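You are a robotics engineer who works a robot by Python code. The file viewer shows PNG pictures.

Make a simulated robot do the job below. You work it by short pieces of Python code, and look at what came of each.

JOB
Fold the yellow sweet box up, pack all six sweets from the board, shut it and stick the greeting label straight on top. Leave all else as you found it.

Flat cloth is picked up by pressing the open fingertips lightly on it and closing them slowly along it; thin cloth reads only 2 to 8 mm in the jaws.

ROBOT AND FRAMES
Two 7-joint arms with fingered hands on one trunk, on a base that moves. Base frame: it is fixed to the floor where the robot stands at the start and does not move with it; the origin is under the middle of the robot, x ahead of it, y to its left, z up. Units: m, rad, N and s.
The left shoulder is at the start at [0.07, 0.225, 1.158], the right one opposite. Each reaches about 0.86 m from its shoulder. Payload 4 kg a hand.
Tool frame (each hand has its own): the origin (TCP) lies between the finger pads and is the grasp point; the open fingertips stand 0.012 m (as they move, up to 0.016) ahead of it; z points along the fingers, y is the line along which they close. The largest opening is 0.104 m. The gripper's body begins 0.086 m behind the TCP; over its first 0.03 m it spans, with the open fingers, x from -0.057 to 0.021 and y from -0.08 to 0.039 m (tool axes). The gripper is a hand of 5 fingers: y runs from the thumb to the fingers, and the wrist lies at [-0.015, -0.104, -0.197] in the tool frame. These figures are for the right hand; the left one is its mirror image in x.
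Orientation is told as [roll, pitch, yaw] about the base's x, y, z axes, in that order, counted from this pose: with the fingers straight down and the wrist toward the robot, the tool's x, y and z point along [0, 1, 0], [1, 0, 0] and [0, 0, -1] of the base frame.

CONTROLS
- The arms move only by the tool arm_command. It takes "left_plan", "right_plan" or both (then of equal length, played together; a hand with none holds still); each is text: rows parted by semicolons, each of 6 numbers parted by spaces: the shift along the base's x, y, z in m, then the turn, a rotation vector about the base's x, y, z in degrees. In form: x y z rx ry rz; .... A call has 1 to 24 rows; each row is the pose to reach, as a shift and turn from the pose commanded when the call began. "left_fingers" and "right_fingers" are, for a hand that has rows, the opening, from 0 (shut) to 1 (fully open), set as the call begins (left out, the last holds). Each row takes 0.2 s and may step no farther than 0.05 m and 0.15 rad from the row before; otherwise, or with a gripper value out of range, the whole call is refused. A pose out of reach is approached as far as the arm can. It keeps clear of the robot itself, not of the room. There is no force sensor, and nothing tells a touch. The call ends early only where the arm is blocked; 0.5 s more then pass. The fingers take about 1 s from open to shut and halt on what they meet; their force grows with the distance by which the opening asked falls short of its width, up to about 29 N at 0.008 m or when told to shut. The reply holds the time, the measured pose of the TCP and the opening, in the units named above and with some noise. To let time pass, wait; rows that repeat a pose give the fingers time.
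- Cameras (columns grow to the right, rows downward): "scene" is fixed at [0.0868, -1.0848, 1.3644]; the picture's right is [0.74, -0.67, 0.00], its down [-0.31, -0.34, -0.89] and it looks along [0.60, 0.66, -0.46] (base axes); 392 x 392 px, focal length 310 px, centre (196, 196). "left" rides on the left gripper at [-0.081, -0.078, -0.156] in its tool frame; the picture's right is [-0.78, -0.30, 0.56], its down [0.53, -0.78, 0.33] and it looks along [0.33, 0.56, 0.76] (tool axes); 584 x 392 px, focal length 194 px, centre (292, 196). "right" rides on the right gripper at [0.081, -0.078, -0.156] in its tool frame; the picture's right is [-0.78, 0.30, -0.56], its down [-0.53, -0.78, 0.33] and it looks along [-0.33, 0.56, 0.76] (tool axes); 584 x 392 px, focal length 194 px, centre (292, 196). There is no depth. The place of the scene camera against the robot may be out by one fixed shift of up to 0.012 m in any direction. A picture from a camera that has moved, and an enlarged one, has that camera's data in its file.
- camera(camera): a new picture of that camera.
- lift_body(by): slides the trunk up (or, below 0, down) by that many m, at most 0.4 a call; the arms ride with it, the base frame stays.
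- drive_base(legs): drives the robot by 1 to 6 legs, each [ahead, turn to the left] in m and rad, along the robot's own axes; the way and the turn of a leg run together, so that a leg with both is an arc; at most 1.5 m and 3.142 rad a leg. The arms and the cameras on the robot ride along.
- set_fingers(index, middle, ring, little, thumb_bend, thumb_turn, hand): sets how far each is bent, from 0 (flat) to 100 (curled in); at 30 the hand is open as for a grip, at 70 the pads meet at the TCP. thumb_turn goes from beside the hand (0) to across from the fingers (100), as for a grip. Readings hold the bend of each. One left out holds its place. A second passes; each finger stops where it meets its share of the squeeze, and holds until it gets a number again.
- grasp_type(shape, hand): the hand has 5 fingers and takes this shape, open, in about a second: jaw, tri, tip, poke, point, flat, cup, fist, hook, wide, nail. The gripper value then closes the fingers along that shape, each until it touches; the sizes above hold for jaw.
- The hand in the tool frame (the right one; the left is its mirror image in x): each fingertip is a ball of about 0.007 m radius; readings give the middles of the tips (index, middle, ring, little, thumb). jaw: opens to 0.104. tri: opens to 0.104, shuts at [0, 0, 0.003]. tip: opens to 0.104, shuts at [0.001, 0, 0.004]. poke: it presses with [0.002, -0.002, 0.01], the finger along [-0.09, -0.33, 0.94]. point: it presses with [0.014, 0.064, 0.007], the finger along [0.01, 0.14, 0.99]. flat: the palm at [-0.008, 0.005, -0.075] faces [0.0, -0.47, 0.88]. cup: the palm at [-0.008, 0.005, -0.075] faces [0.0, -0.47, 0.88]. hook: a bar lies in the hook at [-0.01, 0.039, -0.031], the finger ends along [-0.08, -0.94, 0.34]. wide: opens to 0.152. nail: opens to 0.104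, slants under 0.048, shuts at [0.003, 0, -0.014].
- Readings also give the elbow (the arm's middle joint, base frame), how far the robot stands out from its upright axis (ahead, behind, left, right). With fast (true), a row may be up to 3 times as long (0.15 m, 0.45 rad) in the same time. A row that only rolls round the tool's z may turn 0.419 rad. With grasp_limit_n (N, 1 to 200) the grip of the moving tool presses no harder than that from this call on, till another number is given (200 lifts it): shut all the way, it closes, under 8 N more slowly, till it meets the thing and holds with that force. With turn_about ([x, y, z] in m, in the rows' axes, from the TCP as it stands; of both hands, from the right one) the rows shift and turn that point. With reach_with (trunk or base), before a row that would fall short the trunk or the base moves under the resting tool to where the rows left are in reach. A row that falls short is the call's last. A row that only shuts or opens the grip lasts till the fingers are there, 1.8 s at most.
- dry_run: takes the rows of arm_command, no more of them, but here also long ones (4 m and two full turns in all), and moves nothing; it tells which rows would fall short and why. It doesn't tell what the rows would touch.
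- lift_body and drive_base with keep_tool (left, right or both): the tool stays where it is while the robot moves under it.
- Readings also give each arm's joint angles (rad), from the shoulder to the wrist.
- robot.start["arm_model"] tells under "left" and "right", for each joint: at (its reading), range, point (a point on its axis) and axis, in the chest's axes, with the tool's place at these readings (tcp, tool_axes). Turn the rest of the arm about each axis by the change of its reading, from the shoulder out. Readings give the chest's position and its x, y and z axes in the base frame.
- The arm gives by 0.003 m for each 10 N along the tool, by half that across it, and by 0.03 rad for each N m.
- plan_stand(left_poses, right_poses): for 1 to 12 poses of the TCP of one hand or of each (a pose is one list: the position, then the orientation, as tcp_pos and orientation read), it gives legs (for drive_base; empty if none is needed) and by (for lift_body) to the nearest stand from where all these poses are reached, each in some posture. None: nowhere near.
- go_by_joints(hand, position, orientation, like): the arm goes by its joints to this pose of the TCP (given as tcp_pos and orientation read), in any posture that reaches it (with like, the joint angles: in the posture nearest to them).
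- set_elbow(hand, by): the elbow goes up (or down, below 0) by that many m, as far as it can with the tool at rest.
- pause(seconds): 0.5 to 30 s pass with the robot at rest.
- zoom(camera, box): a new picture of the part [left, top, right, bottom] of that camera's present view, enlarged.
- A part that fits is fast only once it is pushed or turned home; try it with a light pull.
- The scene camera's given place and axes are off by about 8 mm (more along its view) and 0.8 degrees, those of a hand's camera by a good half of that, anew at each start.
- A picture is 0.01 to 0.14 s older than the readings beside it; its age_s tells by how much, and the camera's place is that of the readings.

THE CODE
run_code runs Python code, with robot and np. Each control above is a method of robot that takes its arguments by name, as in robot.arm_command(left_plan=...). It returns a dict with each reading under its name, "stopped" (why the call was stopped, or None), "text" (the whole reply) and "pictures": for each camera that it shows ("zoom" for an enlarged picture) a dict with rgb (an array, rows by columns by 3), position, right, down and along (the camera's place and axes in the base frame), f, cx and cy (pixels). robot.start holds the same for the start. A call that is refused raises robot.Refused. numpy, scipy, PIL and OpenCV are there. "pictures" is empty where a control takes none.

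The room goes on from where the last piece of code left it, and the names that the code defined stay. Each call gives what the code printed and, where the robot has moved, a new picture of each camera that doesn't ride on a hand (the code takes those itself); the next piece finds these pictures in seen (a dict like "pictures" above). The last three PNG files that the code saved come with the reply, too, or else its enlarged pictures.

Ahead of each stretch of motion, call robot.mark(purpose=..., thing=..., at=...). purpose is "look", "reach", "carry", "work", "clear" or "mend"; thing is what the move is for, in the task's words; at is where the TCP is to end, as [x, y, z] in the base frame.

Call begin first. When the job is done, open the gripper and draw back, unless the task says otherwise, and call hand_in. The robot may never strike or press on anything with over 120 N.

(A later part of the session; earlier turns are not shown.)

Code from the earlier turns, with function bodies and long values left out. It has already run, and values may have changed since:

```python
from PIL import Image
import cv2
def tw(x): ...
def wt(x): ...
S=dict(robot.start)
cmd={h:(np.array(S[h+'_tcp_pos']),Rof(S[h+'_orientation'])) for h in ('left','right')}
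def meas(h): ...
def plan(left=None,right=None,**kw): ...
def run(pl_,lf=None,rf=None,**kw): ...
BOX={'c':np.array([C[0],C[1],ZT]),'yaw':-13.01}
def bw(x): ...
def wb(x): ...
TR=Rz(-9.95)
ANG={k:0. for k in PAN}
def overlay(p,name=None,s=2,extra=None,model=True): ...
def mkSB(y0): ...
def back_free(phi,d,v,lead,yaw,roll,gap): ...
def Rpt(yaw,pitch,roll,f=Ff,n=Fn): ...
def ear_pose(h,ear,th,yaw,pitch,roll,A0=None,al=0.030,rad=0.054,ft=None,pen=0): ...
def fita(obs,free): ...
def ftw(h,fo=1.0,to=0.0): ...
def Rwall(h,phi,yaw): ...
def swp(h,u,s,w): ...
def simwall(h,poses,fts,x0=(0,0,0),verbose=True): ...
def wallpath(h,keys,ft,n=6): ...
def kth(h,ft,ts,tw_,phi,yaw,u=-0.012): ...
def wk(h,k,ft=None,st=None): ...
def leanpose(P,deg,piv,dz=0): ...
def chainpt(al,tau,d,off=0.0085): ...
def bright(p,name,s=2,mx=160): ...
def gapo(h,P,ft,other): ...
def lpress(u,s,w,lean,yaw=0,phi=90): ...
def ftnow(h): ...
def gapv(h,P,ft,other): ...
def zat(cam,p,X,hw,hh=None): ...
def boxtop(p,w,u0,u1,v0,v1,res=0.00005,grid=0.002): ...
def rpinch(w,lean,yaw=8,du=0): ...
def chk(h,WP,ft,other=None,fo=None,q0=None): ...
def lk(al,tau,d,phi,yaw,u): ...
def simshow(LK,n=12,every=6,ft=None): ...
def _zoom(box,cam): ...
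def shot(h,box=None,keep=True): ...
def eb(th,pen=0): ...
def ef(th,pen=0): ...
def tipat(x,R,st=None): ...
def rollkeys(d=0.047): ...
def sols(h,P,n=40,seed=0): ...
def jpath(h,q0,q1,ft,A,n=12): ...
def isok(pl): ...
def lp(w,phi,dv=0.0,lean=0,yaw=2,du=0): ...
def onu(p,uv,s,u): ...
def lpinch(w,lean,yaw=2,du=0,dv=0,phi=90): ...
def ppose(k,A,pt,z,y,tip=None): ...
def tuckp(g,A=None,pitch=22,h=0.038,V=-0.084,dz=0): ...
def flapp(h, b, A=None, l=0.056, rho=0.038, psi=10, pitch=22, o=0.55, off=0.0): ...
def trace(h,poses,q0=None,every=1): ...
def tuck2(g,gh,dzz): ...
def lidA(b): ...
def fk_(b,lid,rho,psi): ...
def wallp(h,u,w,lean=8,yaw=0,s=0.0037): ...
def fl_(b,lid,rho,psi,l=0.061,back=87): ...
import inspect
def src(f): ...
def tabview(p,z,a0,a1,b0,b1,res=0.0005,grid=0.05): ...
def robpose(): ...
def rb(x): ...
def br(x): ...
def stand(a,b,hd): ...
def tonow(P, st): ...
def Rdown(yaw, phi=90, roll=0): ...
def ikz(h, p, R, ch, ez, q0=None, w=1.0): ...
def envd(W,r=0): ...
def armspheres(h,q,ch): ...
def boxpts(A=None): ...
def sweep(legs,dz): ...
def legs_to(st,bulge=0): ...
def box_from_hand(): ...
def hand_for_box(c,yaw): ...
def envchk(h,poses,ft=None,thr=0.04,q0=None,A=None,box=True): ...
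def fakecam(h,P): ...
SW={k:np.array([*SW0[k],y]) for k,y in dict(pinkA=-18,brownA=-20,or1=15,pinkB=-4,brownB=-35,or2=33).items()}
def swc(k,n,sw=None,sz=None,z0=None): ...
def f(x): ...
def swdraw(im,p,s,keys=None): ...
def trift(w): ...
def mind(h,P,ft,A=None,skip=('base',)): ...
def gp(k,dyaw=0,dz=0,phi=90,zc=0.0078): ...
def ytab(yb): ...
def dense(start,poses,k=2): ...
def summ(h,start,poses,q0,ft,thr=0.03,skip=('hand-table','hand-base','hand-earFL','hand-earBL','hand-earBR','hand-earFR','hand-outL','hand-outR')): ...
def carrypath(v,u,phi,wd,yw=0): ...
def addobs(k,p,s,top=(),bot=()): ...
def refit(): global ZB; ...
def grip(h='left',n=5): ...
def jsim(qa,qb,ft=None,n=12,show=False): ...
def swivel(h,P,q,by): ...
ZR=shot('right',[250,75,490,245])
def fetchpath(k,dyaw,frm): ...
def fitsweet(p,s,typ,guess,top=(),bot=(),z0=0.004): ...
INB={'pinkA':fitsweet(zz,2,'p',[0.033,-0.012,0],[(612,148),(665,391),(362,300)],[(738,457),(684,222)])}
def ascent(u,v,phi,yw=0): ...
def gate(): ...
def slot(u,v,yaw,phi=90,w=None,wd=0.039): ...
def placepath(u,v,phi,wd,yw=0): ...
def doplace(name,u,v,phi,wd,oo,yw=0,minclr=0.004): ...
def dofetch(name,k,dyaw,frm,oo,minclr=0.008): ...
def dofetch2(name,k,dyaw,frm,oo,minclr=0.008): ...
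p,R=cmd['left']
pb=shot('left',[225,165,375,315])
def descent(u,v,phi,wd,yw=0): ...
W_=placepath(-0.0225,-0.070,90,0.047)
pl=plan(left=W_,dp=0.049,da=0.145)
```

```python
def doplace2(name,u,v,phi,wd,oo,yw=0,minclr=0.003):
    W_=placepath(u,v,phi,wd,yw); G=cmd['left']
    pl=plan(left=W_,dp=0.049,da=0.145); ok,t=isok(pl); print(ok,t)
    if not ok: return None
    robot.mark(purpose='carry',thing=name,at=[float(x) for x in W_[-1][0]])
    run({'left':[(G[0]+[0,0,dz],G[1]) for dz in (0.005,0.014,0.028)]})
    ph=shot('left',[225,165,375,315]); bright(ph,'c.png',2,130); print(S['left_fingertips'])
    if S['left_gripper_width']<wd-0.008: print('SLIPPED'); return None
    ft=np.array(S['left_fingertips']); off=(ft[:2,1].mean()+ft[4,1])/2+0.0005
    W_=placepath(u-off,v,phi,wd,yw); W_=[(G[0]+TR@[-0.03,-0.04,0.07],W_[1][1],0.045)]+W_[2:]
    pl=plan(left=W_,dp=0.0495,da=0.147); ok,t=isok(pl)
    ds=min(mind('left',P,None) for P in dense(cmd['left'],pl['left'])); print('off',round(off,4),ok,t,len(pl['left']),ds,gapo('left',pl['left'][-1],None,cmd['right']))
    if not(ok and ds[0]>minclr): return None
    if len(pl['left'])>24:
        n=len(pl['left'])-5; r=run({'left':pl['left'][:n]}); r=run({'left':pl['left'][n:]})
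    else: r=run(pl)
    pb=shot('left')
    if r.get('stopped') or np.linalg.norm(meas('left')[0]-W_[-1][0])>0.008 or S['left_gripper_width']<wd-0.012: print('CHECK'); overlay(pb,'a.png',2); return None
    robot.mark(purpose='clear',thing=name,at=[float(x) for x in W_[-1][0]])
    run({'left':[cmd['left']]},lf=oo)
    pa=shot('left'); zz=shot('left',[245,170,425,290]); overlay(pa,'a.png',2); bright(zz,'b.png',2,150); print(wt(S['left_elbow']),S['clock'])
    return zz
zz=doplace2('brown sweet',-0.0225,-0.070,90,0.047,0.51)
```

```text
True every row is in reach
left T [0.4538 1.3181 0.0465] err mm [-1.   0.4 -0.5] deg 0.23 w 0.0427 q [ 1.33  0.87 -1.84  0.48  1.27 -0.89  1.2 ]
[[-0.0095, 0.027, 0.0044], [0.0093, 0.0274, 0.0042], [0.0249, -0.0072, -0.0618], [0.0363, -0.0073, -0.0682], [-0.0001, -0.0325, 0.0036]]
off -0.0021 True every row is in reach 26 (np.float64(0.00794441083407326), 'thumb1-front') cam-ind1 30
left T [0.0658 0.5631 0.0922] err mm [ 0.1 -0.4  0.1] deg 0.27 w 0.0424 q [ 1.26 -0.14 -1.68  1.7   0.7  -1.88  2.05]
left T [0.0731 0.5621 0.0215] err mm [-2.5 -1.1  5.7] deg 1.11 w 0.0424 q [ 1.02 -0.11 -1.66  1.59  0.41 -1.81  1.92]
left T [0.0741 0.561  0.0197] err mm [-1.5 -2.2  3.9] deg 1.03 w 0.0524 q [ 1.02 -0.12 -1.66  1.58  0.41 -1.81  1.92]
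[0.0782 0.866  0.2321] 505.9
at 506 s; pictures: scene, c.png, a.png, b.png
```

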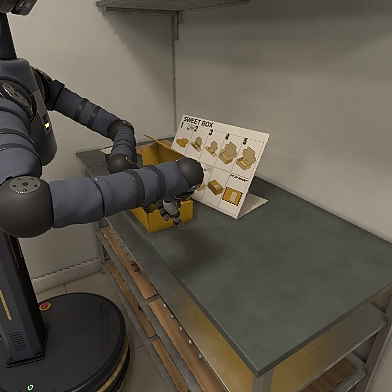

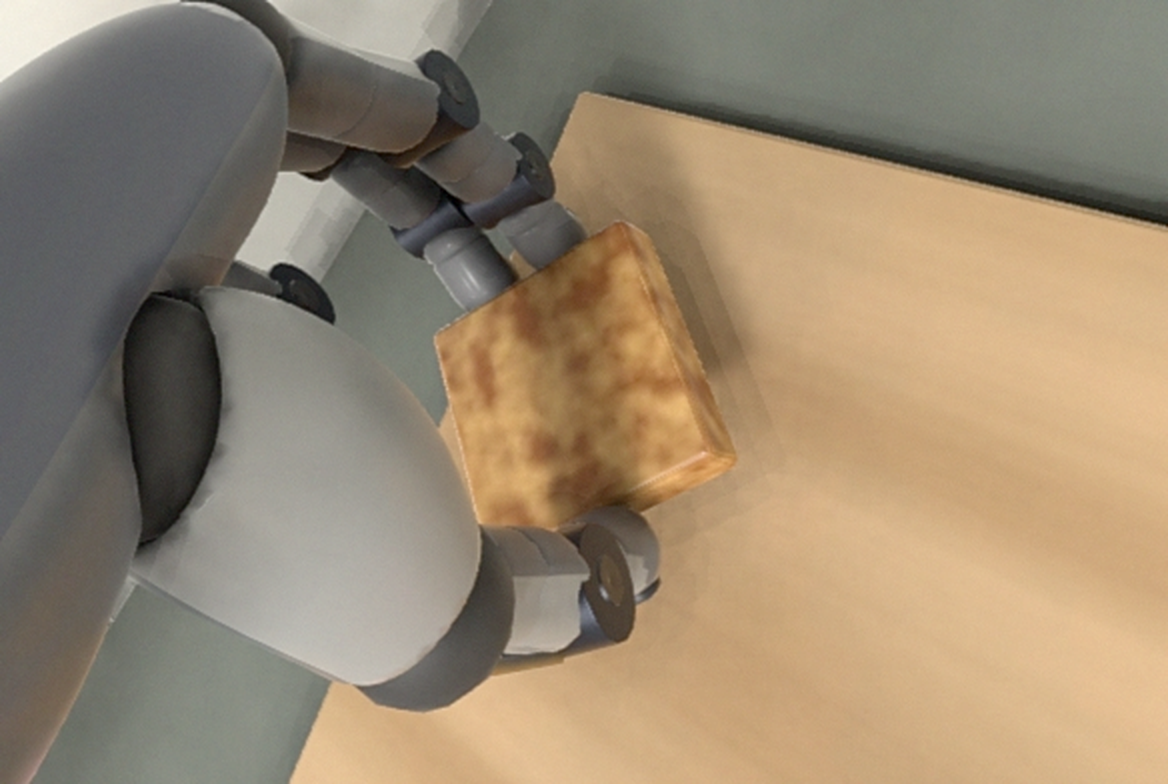

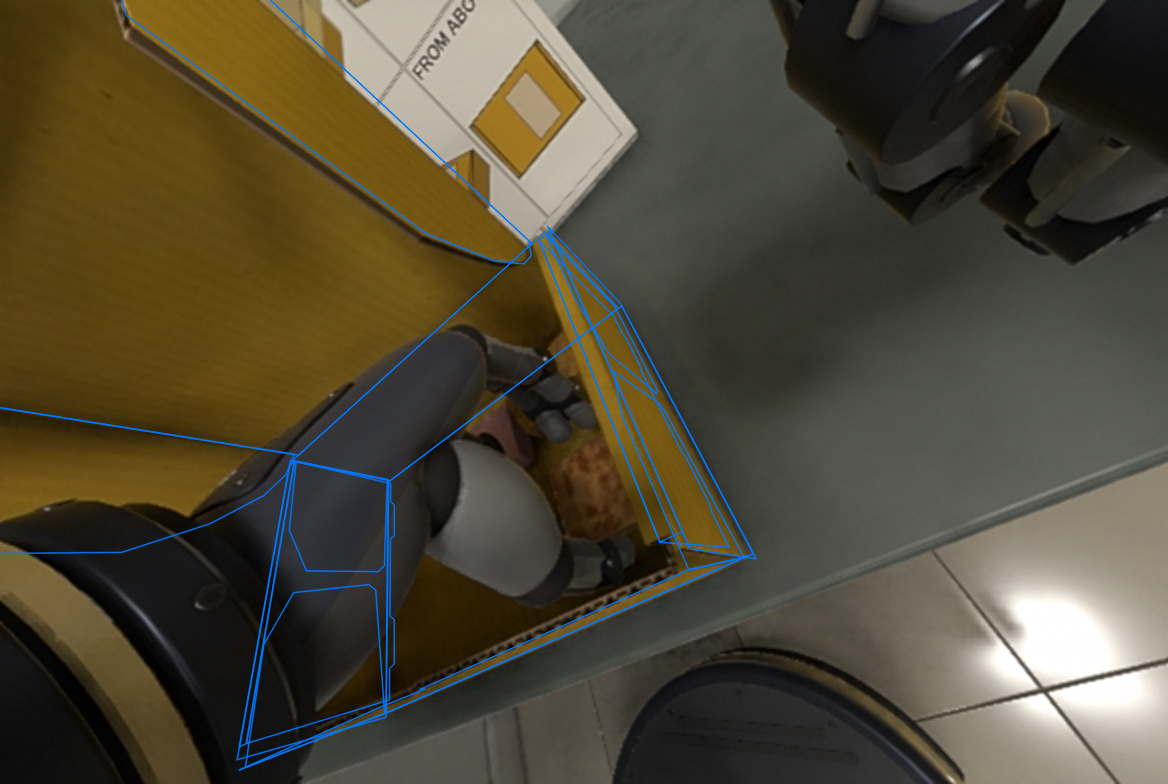

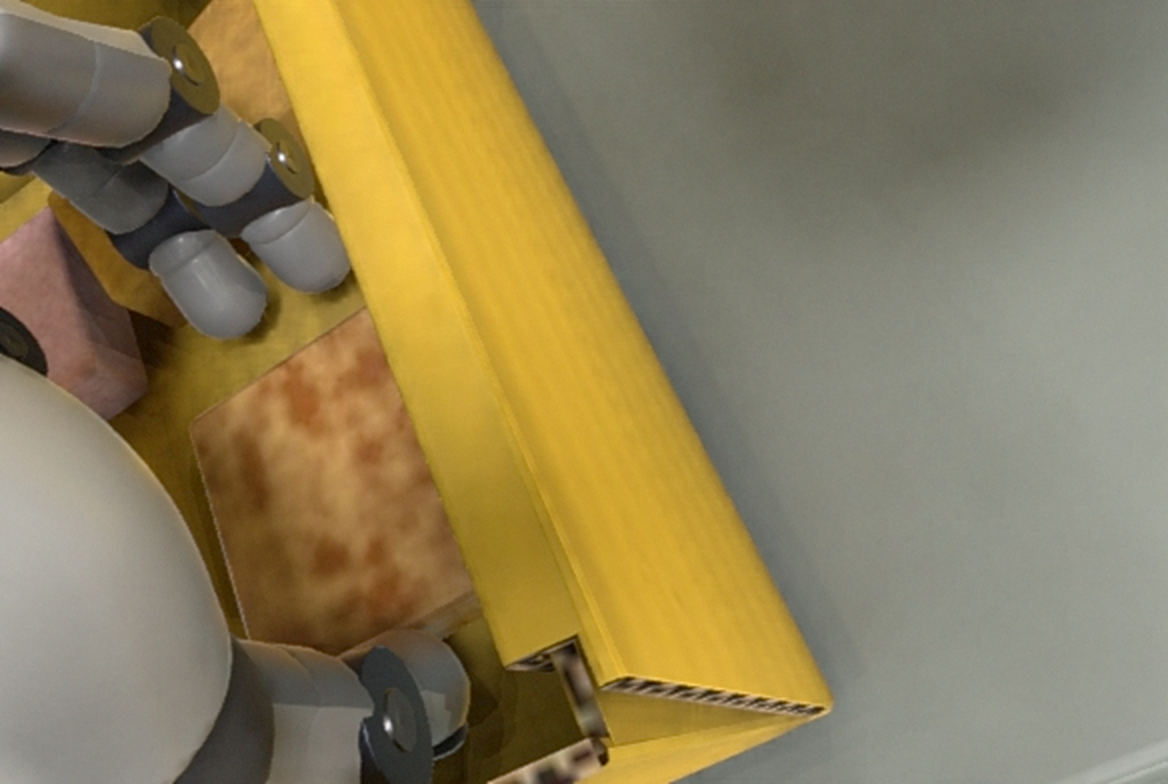

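```python
def ascent(u,v,phi,yw=0):
    if u<0: return [(bw([u,v,0.042]),Rdown(ytab(yw),90),0.022),(bw([u-0.002,v+0.003,0.08]),Rdown(ytab(yw),90),0.038),(bw([-0.046,min(v+0.03,0.05),0.101]),Rdown(ytab(yw),88),0.045)]
    return [(bw([u-0.013,v,0.044]),Rdown(ytab(yw),phi+5),0.022),(bw([-0.014,v,0.068]),Rdown(ytab(yw),80),0.035),(bw([-0.052,min(v+0.025,0.05),0.101]),Rdown(ytab(yw),87),0.042)]
pb=dofetch('pink sweet','pinkB',0,(-0.0215,-0.070,90),0.52,minclr=0.006)
```

```text
True every row is in reach 23 (np.float64(0.011310446757633815), 'thumb-front')
left T [0.3964 1.1725 0.0216] err mm [-0.4  0.2  0.1] deg 0.27 w 0.0545 q [ 1.48  1.2  -2.07  1.25  1.44 -0.39  0.43]
[0.0339 1.2515 0.3823] 511.0
at 511 s; pictures: scene, a.png
```

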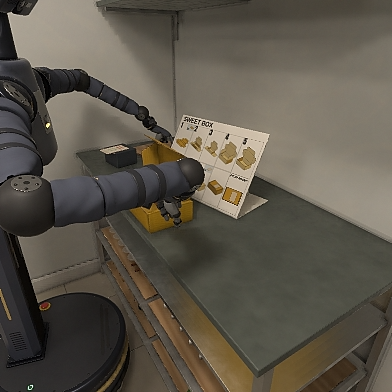

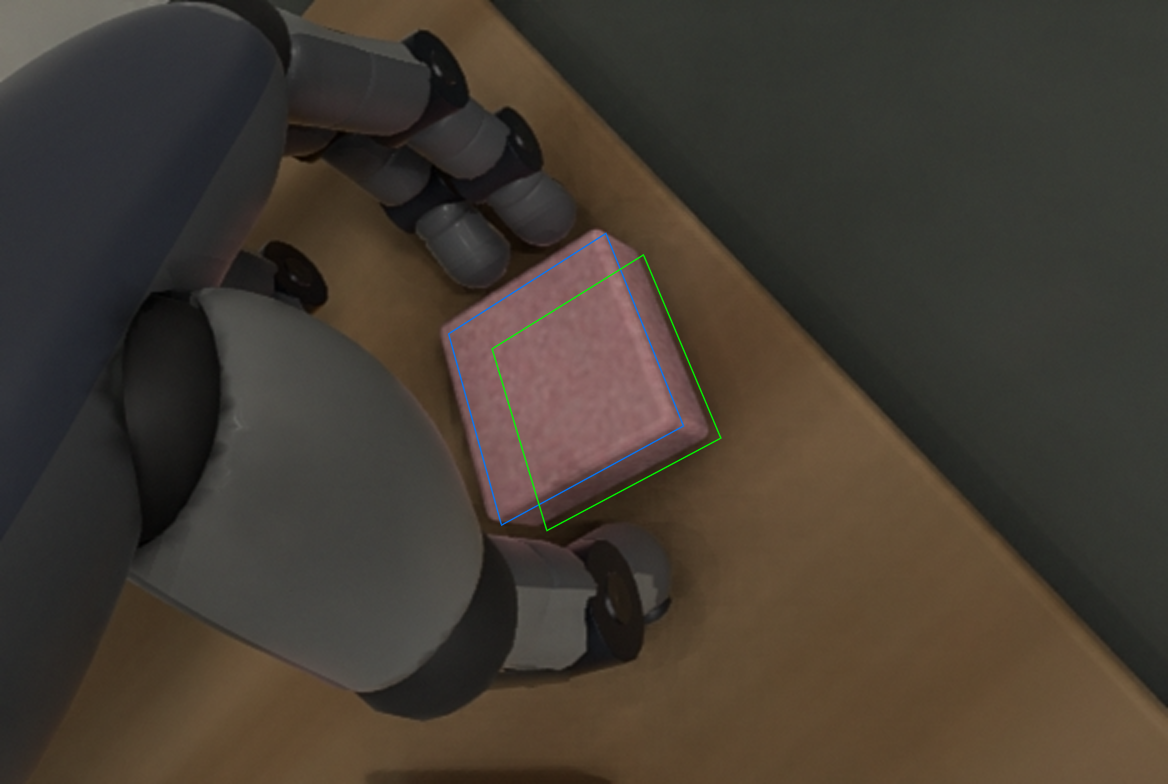

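```python
grip()
pr=shot('right',[250,75,490,245]); overlay(pr,'c.png',2)
def shiftpx(p1,p2):
    a=cv2.cvtColor(np.asarray(p1['rgb']).astype(np.uint8),cv2.COLOR_RGB2GRAY).astype(np.float32); b=cv2.cvtColor(np.asarray(p2['rgb']).astype(np.uint8),cv2.COLOR_RGB2GRAY).astype(np.float32)
    return [np.round(cv2.phaseCorrelate(a[y:y+64,x:x+64],b[y:y+64,x:x+64])[0],1).tolist() for x,y in ((10,205),(145,15),(420,0))]
sh=shiftpx(ZR,pr); print(sh)
def slot(u,v,yaw,phi=90,w=None,wd=0.039):
    R=Rdown(yaw+BOX['yaw']+9.95,phi); ft=trift(wd); low=max((ft[i]@R.T)[2]*-1 for i in (0,1,4))+0.007
    return (bw([u,v,(0.002+low+(0.0045 if phi<85 else 0.004 if wd<0.045 else 0.0065)) if w is None else w]),R)
if np.abs(sh).max()<2.5: zz=doplace('pink sweet',-0.0265,-0.012,90,0.039,0.44,minclr=0.003)
```

```text
left T [0.3967 1.1726 0.0218] err mm [-0.1  0.2  0.3] deg 0.27 w 0.0345 q [ 1.48  1.2  -2.07  1.25  1.44 -0.39  0.43]
[[0.6, 0.1], [0.4, -0.1], [0.2, 0.1]]
True every row is in reach 23 (np.float64(0.0036697861281369502), 'thumb1-front') cam-mid1 79
left T [0.0698 0.6202 0.0198] err mm [ 0.5 -1.   3. ] deg 0.5 w 0.0339 q [ 1.3  -0.03 -1.94  1.81  0.69 -1.7   2.24]
left T [0.0694 0.6208 0.019 ] err mm [ 0.1 -0.4  2.2] deg 0.51 w 0.0457 q [ 1.3  -0.03 -1.95  1.81  0.69 -1.7   2.24]
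[0.1252 0.8839 0.3052] 519.2
at 519 s; pictures: scene, c.png, a.png, b.png
```

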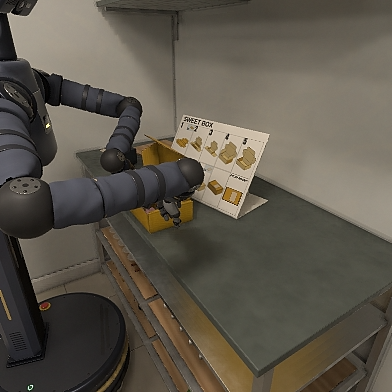

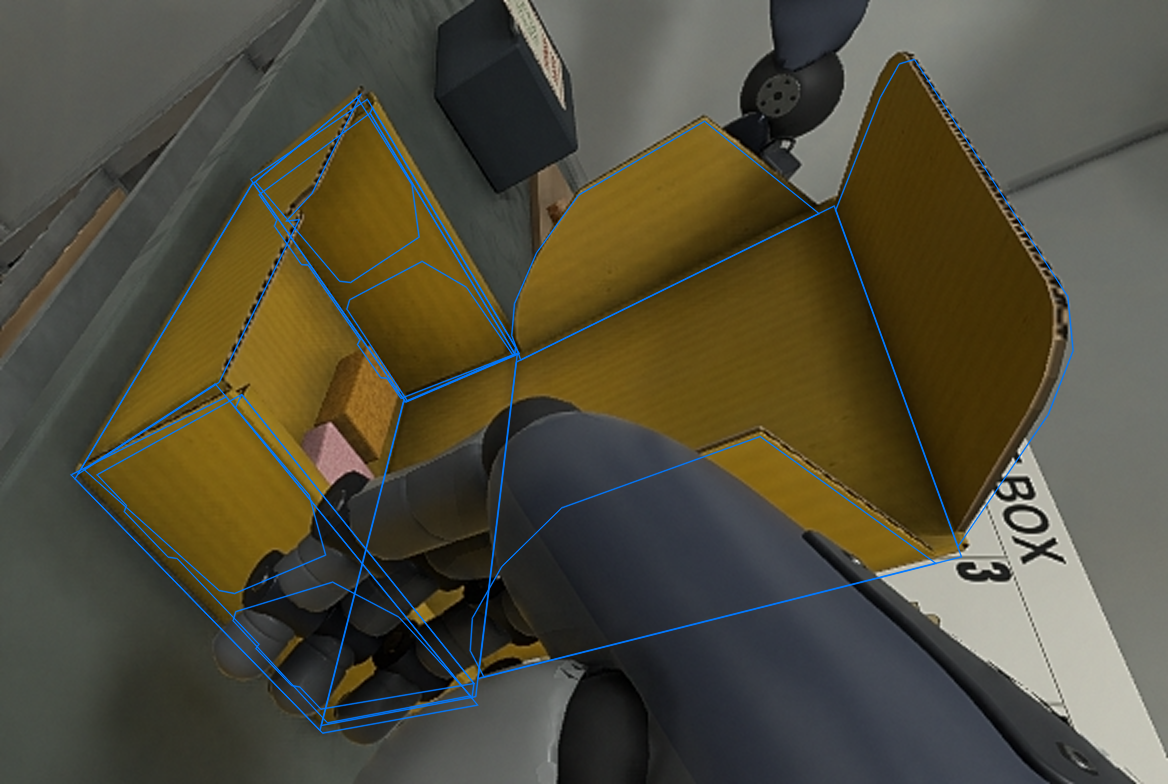

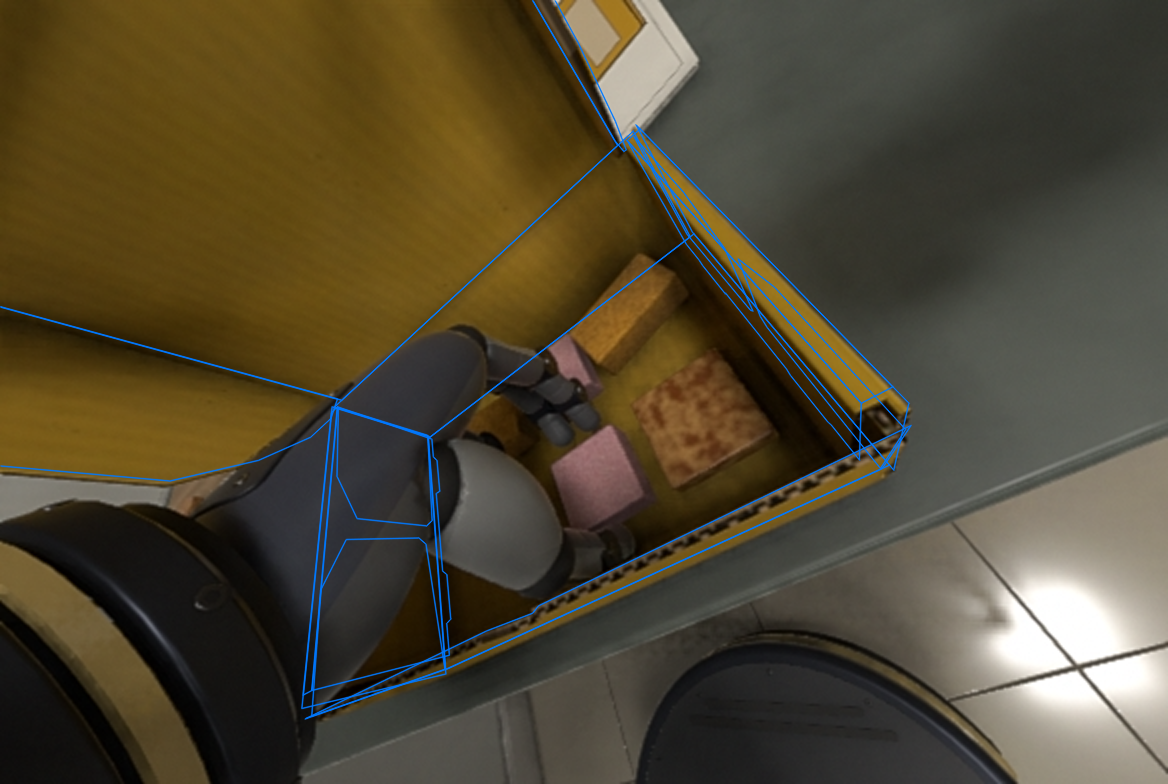

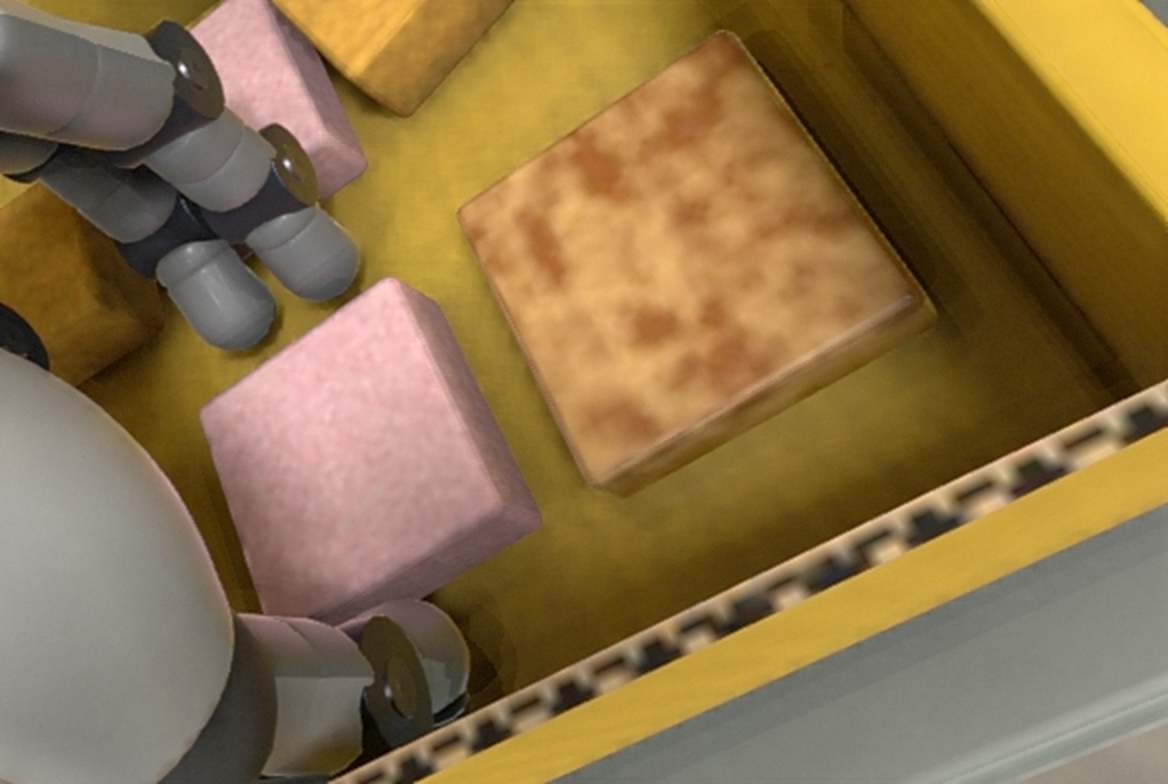

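```python
z5=shot('left',[260,110,410,210]); bright(z5,'c.png',2,150)
INB['brownB']=fitsweet(zz,2,'b',[-0.023,-0.07,0],[(724,28),(922,298),(592,486),(456,215)],[(938,316),(622,497)],z0=0.005)
INB['pinkB']=fitsweet(zz,2,'p',[-0.026,-0.012,0],[(390,277),(505,503),(199,412)],[(544,522),(440,305)],z0=0.005)
pb=dofetch2('brown sweet','brownA',90,(-0.0265,-0.012,90),0.6,minclr=0.005)
```

```text
[-0.0284 -0.0692  1.8793] ['BRt', 'FRt', 'FLt', 'BLt', 'FRb', 'FLb'] 5.0
[-0.0325 -0.0154  3.5461] ['BRt', 'FRt', 'BLt', 'FRb', 'BRb'] 4.9
True True every row is in reach 19 (np.float64(0.008974100606210908), 'thumb-front')
left T [0.3153 1.2145 0.0748] err mm [ 1.1 -1.8 -0.2] deg 0.26 w 0.0467 q [ 1.63  1.28 -2.06  1.62  0.91 -1.34  1.98]
left T [0.3229 1.2253 0.0217] err mm [ 0.7 -1.   1.2] deg 0.26 w 0.0598 q [ 1.5   1.2  -2.08  1.47  0.92 -1.21  2.06]
[0.0378 1.253  0.3862] 525.3
at 525 s; pictures: scene, c.png, a.png, b.png
```

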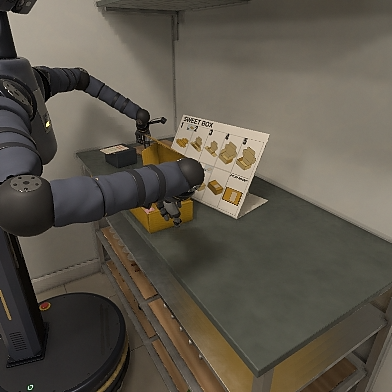

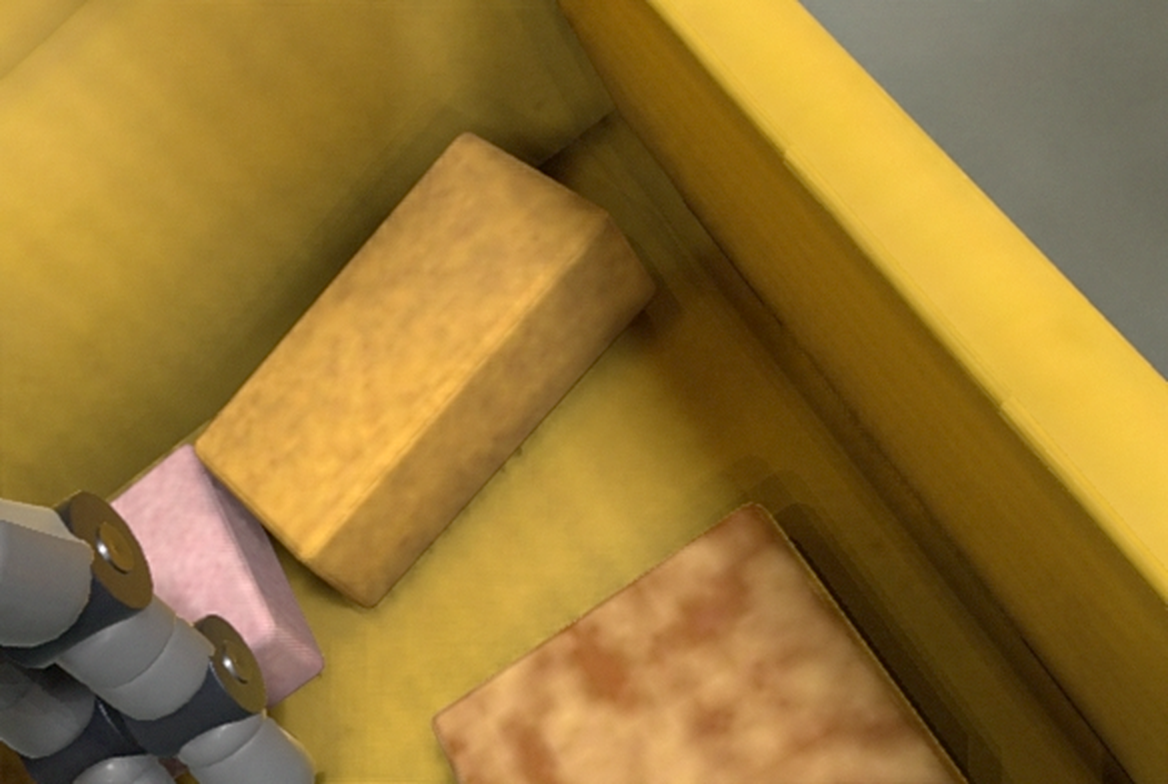

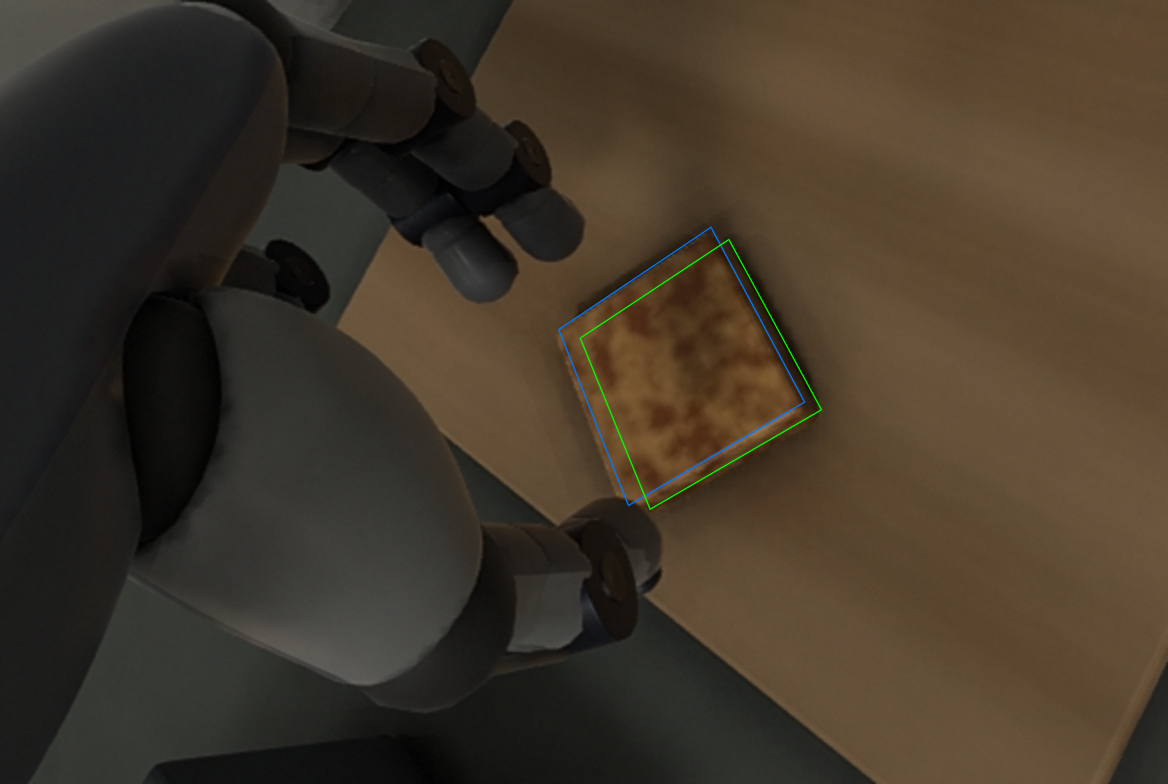

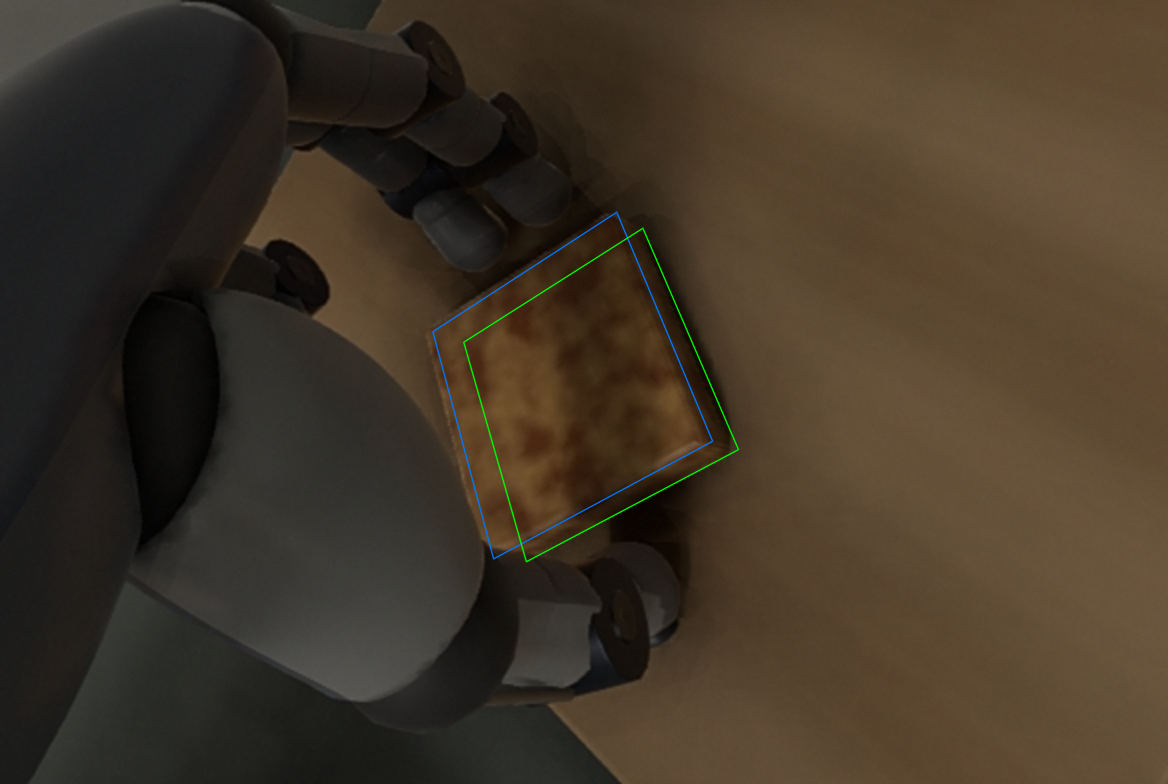

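```python
INB['or2']=fitsweet(z5,2,'o',[0.04,-0.067,10],[(464,130),(606,213),(306,559),(194,445)],[(657,291),(371,609)],z0=0.005)
grip()
pr=shot('right',[250,75,490,245]); sh=shiftpx(ZR,pr); print(sh)
if np.abs(sh).max()<2.5: zz=doplace2('brown sweet',-0.0245,0.046,90,0.047,0.51)
```

```text
[ 0.044  -0.0646 17.2181] ['BRt', 'FRt', 'FLt', 'BLt', 'FRb', 'FLb'] 4.1
left T [0.3213 1.2254 0.0222] err mm [-0.9 -0.9  1.7] deg 0.14 w 0.0493 q [ 1.5   1.2  -2.08  1.47  0.92 -1.21  2.06]
[[0.9, 0.3], [-0.9, 2.9], [0.4, 0.1]]
at 526 s; pictures: scene, 949_zoom.png
```

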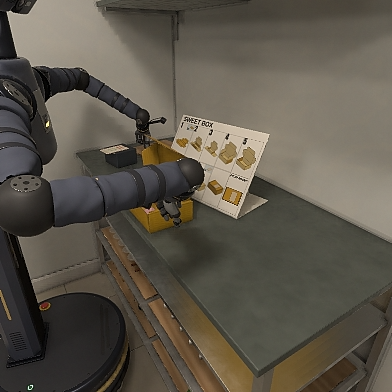

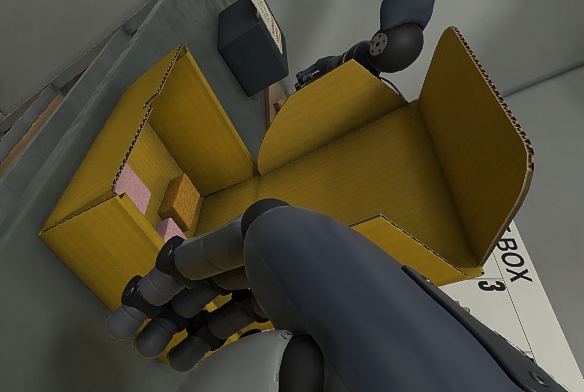

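```python
print(ftnow('left')[1])
a=overlay(ZR,None,4,model=False)[100:900,300:1100]; b=overlay(pr,None,4,model=False)[100:900,300:1100]
Image.fromarray(np.clip(np.concatenate([a,b],1)*1.6,0,255).astype(np.uint8)).save('a.png')
pb=shot('left',[225,165,375,315]); bright(pb,'b.png',2,130)
```

```text
[[-0.0088  0.029   0.0038]
 [ 0.0089  0.0312  0.0028]
 [ 0.0247 -0.0064 -0.0552]
 [ 0.037  -0.0092 -0.0622]
 [ 0.0001 -0.0336  0.0028]]
at 526 s; pictures: scene, a.png, b.png
```

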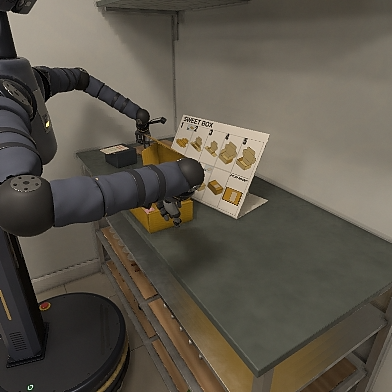

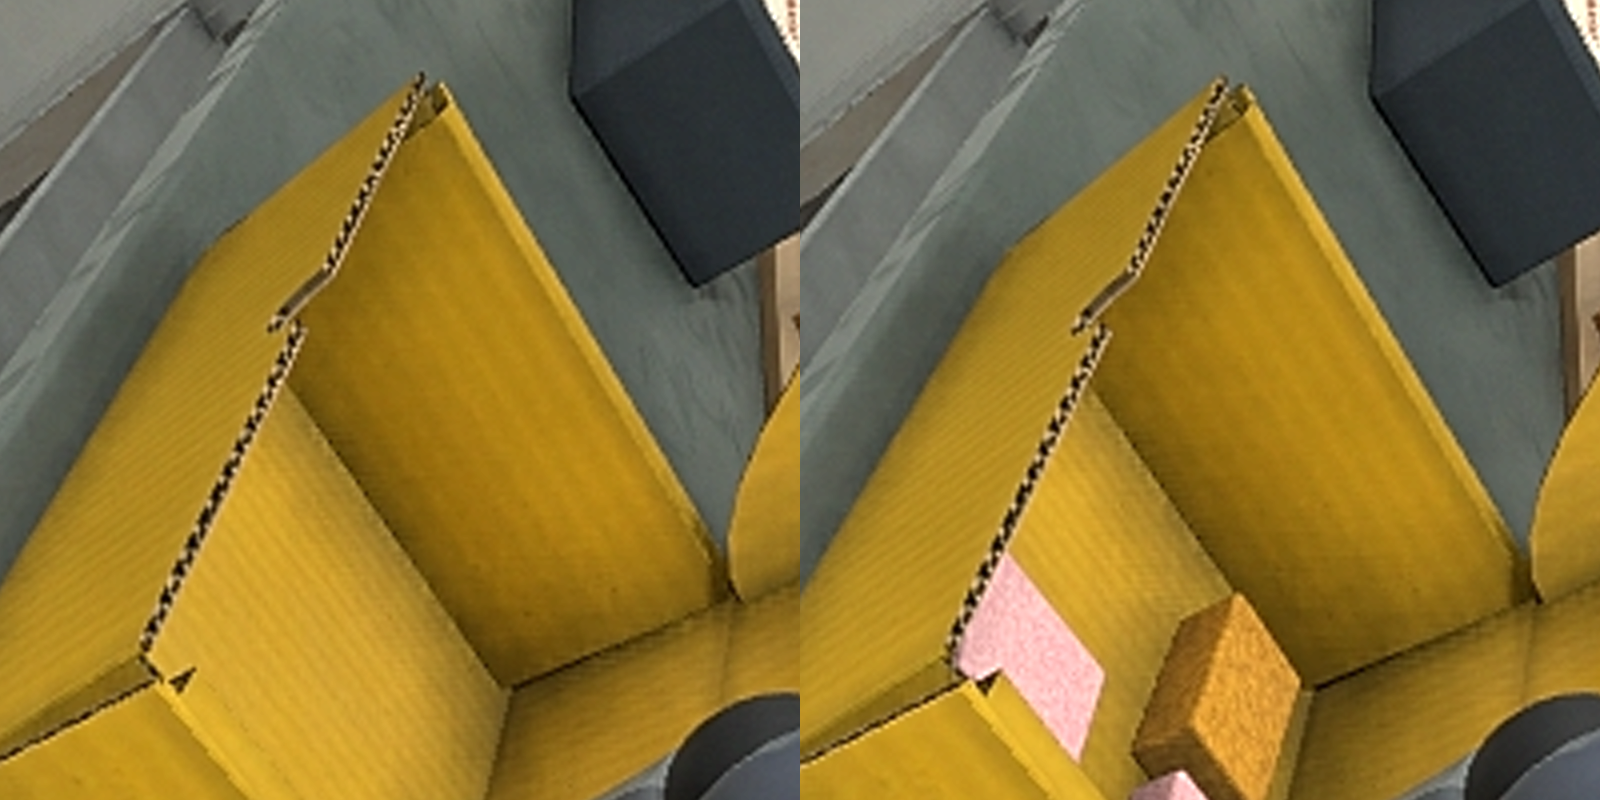

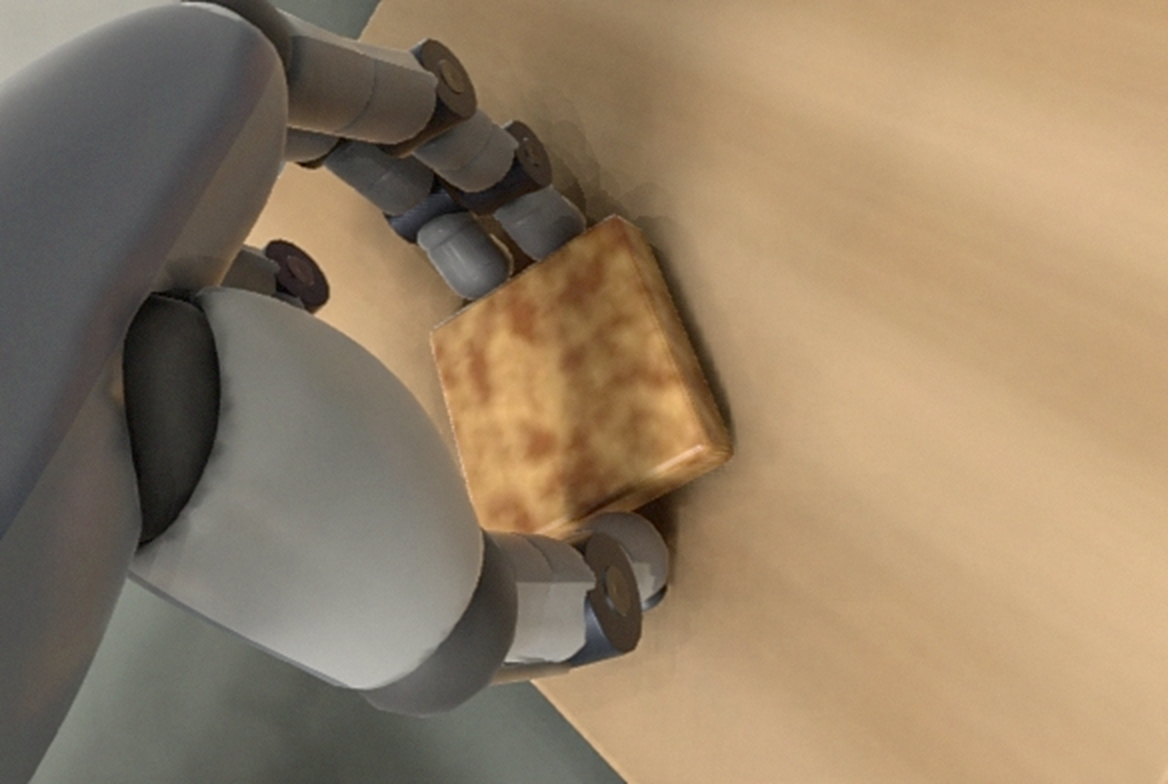

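```python
srcc=inspect.getsource(doplace2).replace("for dz in (0.005,0.014,0.028)]})","for dz in (0.0012,0.0018,0.0025,0.007,0.016,0.028)]},lf=0.0,grasp_limit_n=5)").replace('def doplace2','def doplace3')
exec(srcc)
zz=doplace3('brown sweet',-0.0245,0.046,90,0.047,0.51)
```

```text
True every row is in reach
left T [0.3222 1.2256 0.0488] err mm [-0.  -0.7  0.3] deg 0.14 w 0.0438 q [ 1.61  1.23 -2.12  1.52  0.94 -1.26  2.02]
[[-0.0087, 0.0272, 0.0039], [0.0089, 0.0272, 0.003], [0.0259, -0.007, -0.0623], [0.0358, -0.0071, -0.0689], [-0.0006, -0.0319, 0.0024]]
off -0.0018 True every row is in reach 21 (np.float64(0.006264159423195619), 'thumb1-front') cam-mid1 127
left T [0.0734 0.6772 0.0244] err mm [ 0.4 -2.1  5.1] deg 0.69 w 0.0445 q [ 1.35  0.11 -2.02  1.99  0.66 -1.69  2.32]
left T [0.0723 0.6771 0.022 ] err mm [-0.7 -2.1  2.7] deg 0.73 w 0.0503 q [ 1.35  0.11 -2.02  1.99  0.66 -1.69  2.32]
[0.1389 0.9288 0.324 ] 533.7
at 534 s; pictures: scene, c.png, a.png, b.png
```

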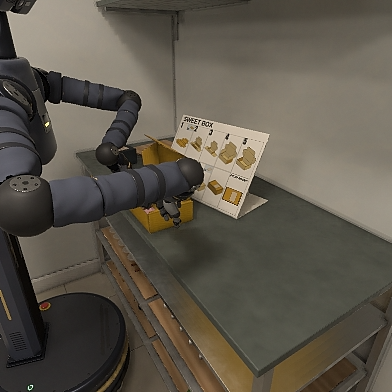

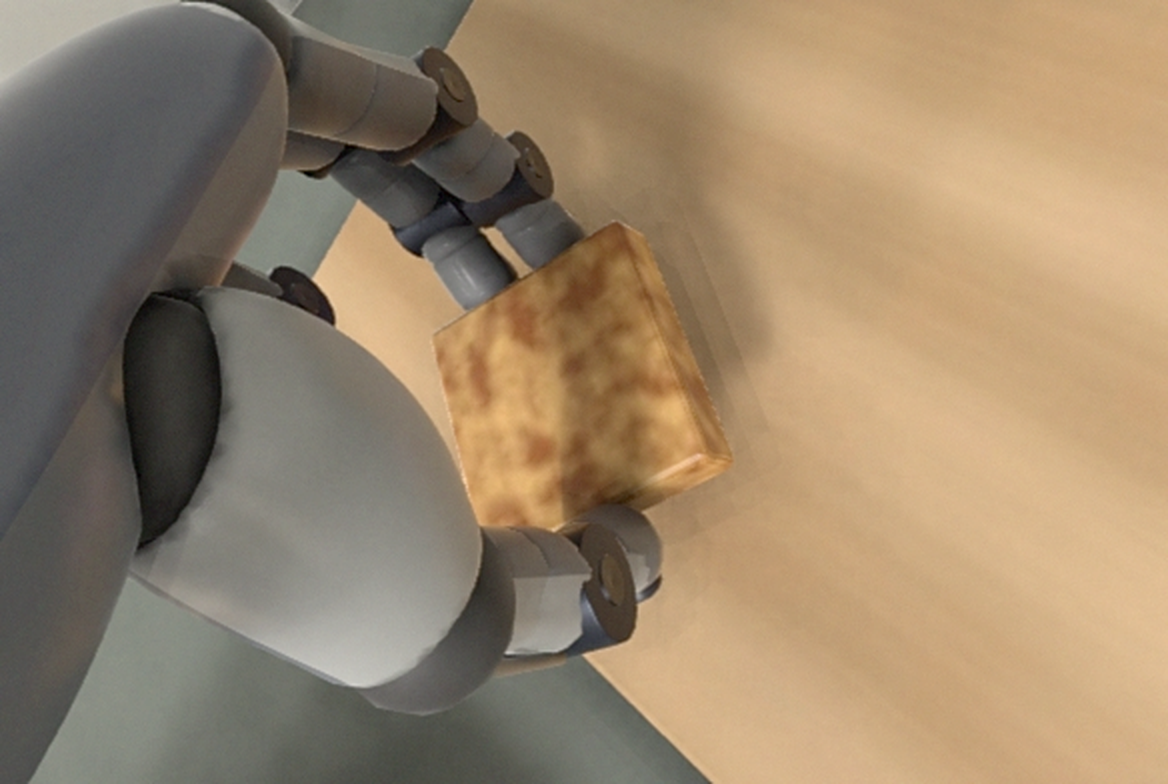

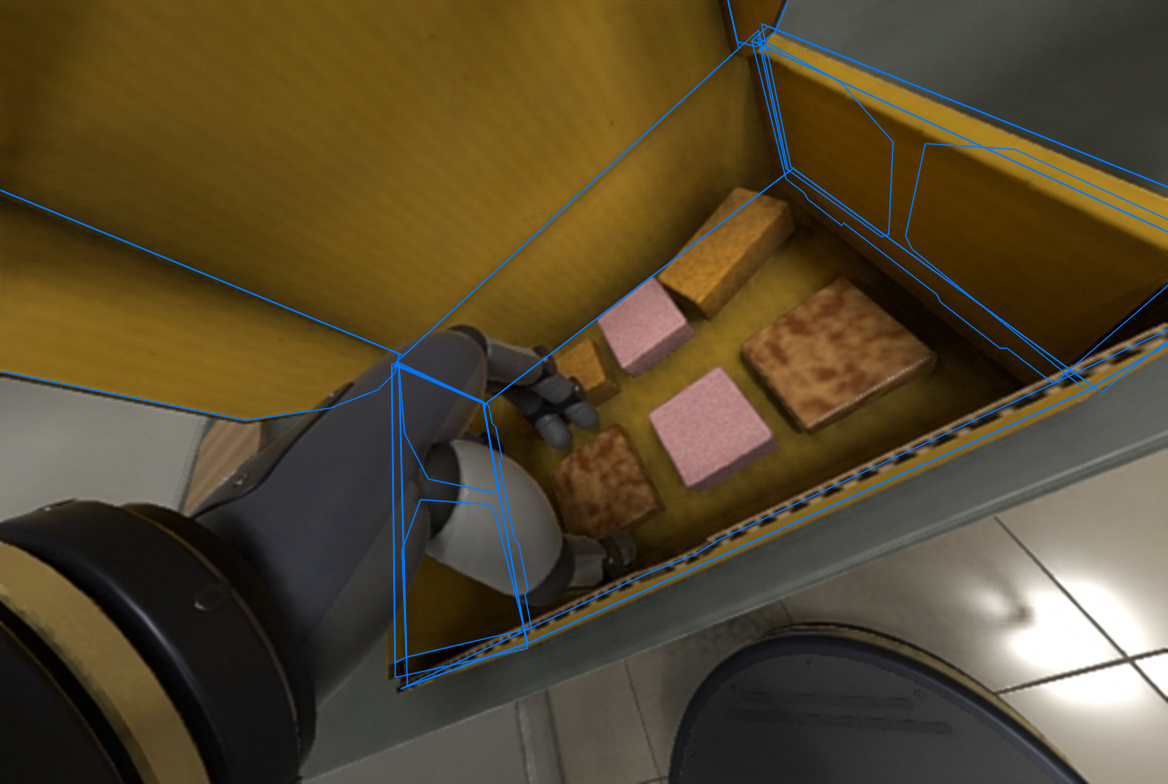

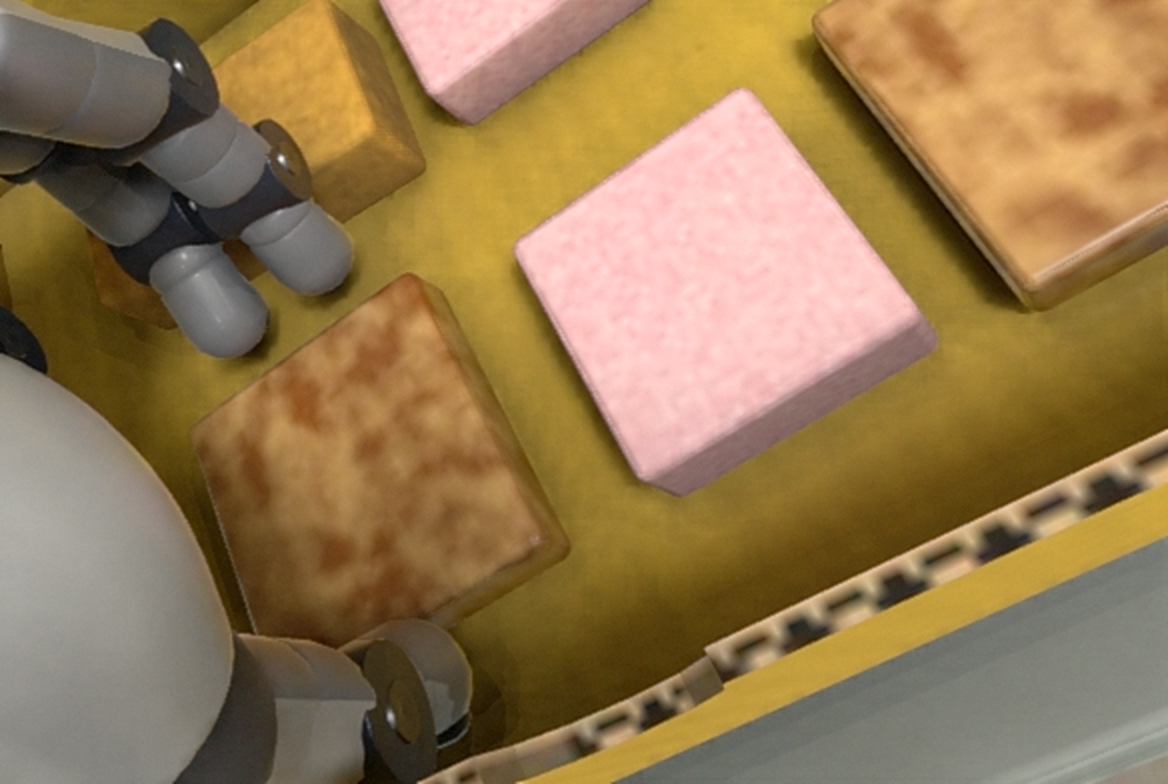

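```python
pl_=shot('left'); pr=shot('right',[250,75,490,245]); ps=shot('scene',[125,125,215,240])
overlay(pl_,'a.png',2); overlay(pr,'b.png',2); overlay(ps,'c.png',3)
print(BOX,{k:round(float(v),1) for k,v in ANG.items()})
```

```text
{'c': array([ 0.6139, -0.2813,  0.8203]), 'yaw': np.float64(-9.819914575932229), 'tilt': array([0., 0., 0.])} {'base': 0.0, 'front': 85.1, 'back': 90.0, 'lid': 3.8, 'tuck': 53.3, 'earFL': 90.0, 'earBL': 90.0, 'outL': 90.0, 'topL': 89.0, 'inL': 91.0, 'flapL': 86.3, 'earFR': 90.0, 'earBR': 90.0, 'outR': 90.0, 'topR': 89.0, 'inR': 91.0, 'flapR': 91.3}
at 534 s; pictures: a.png, b.png, c.png
```

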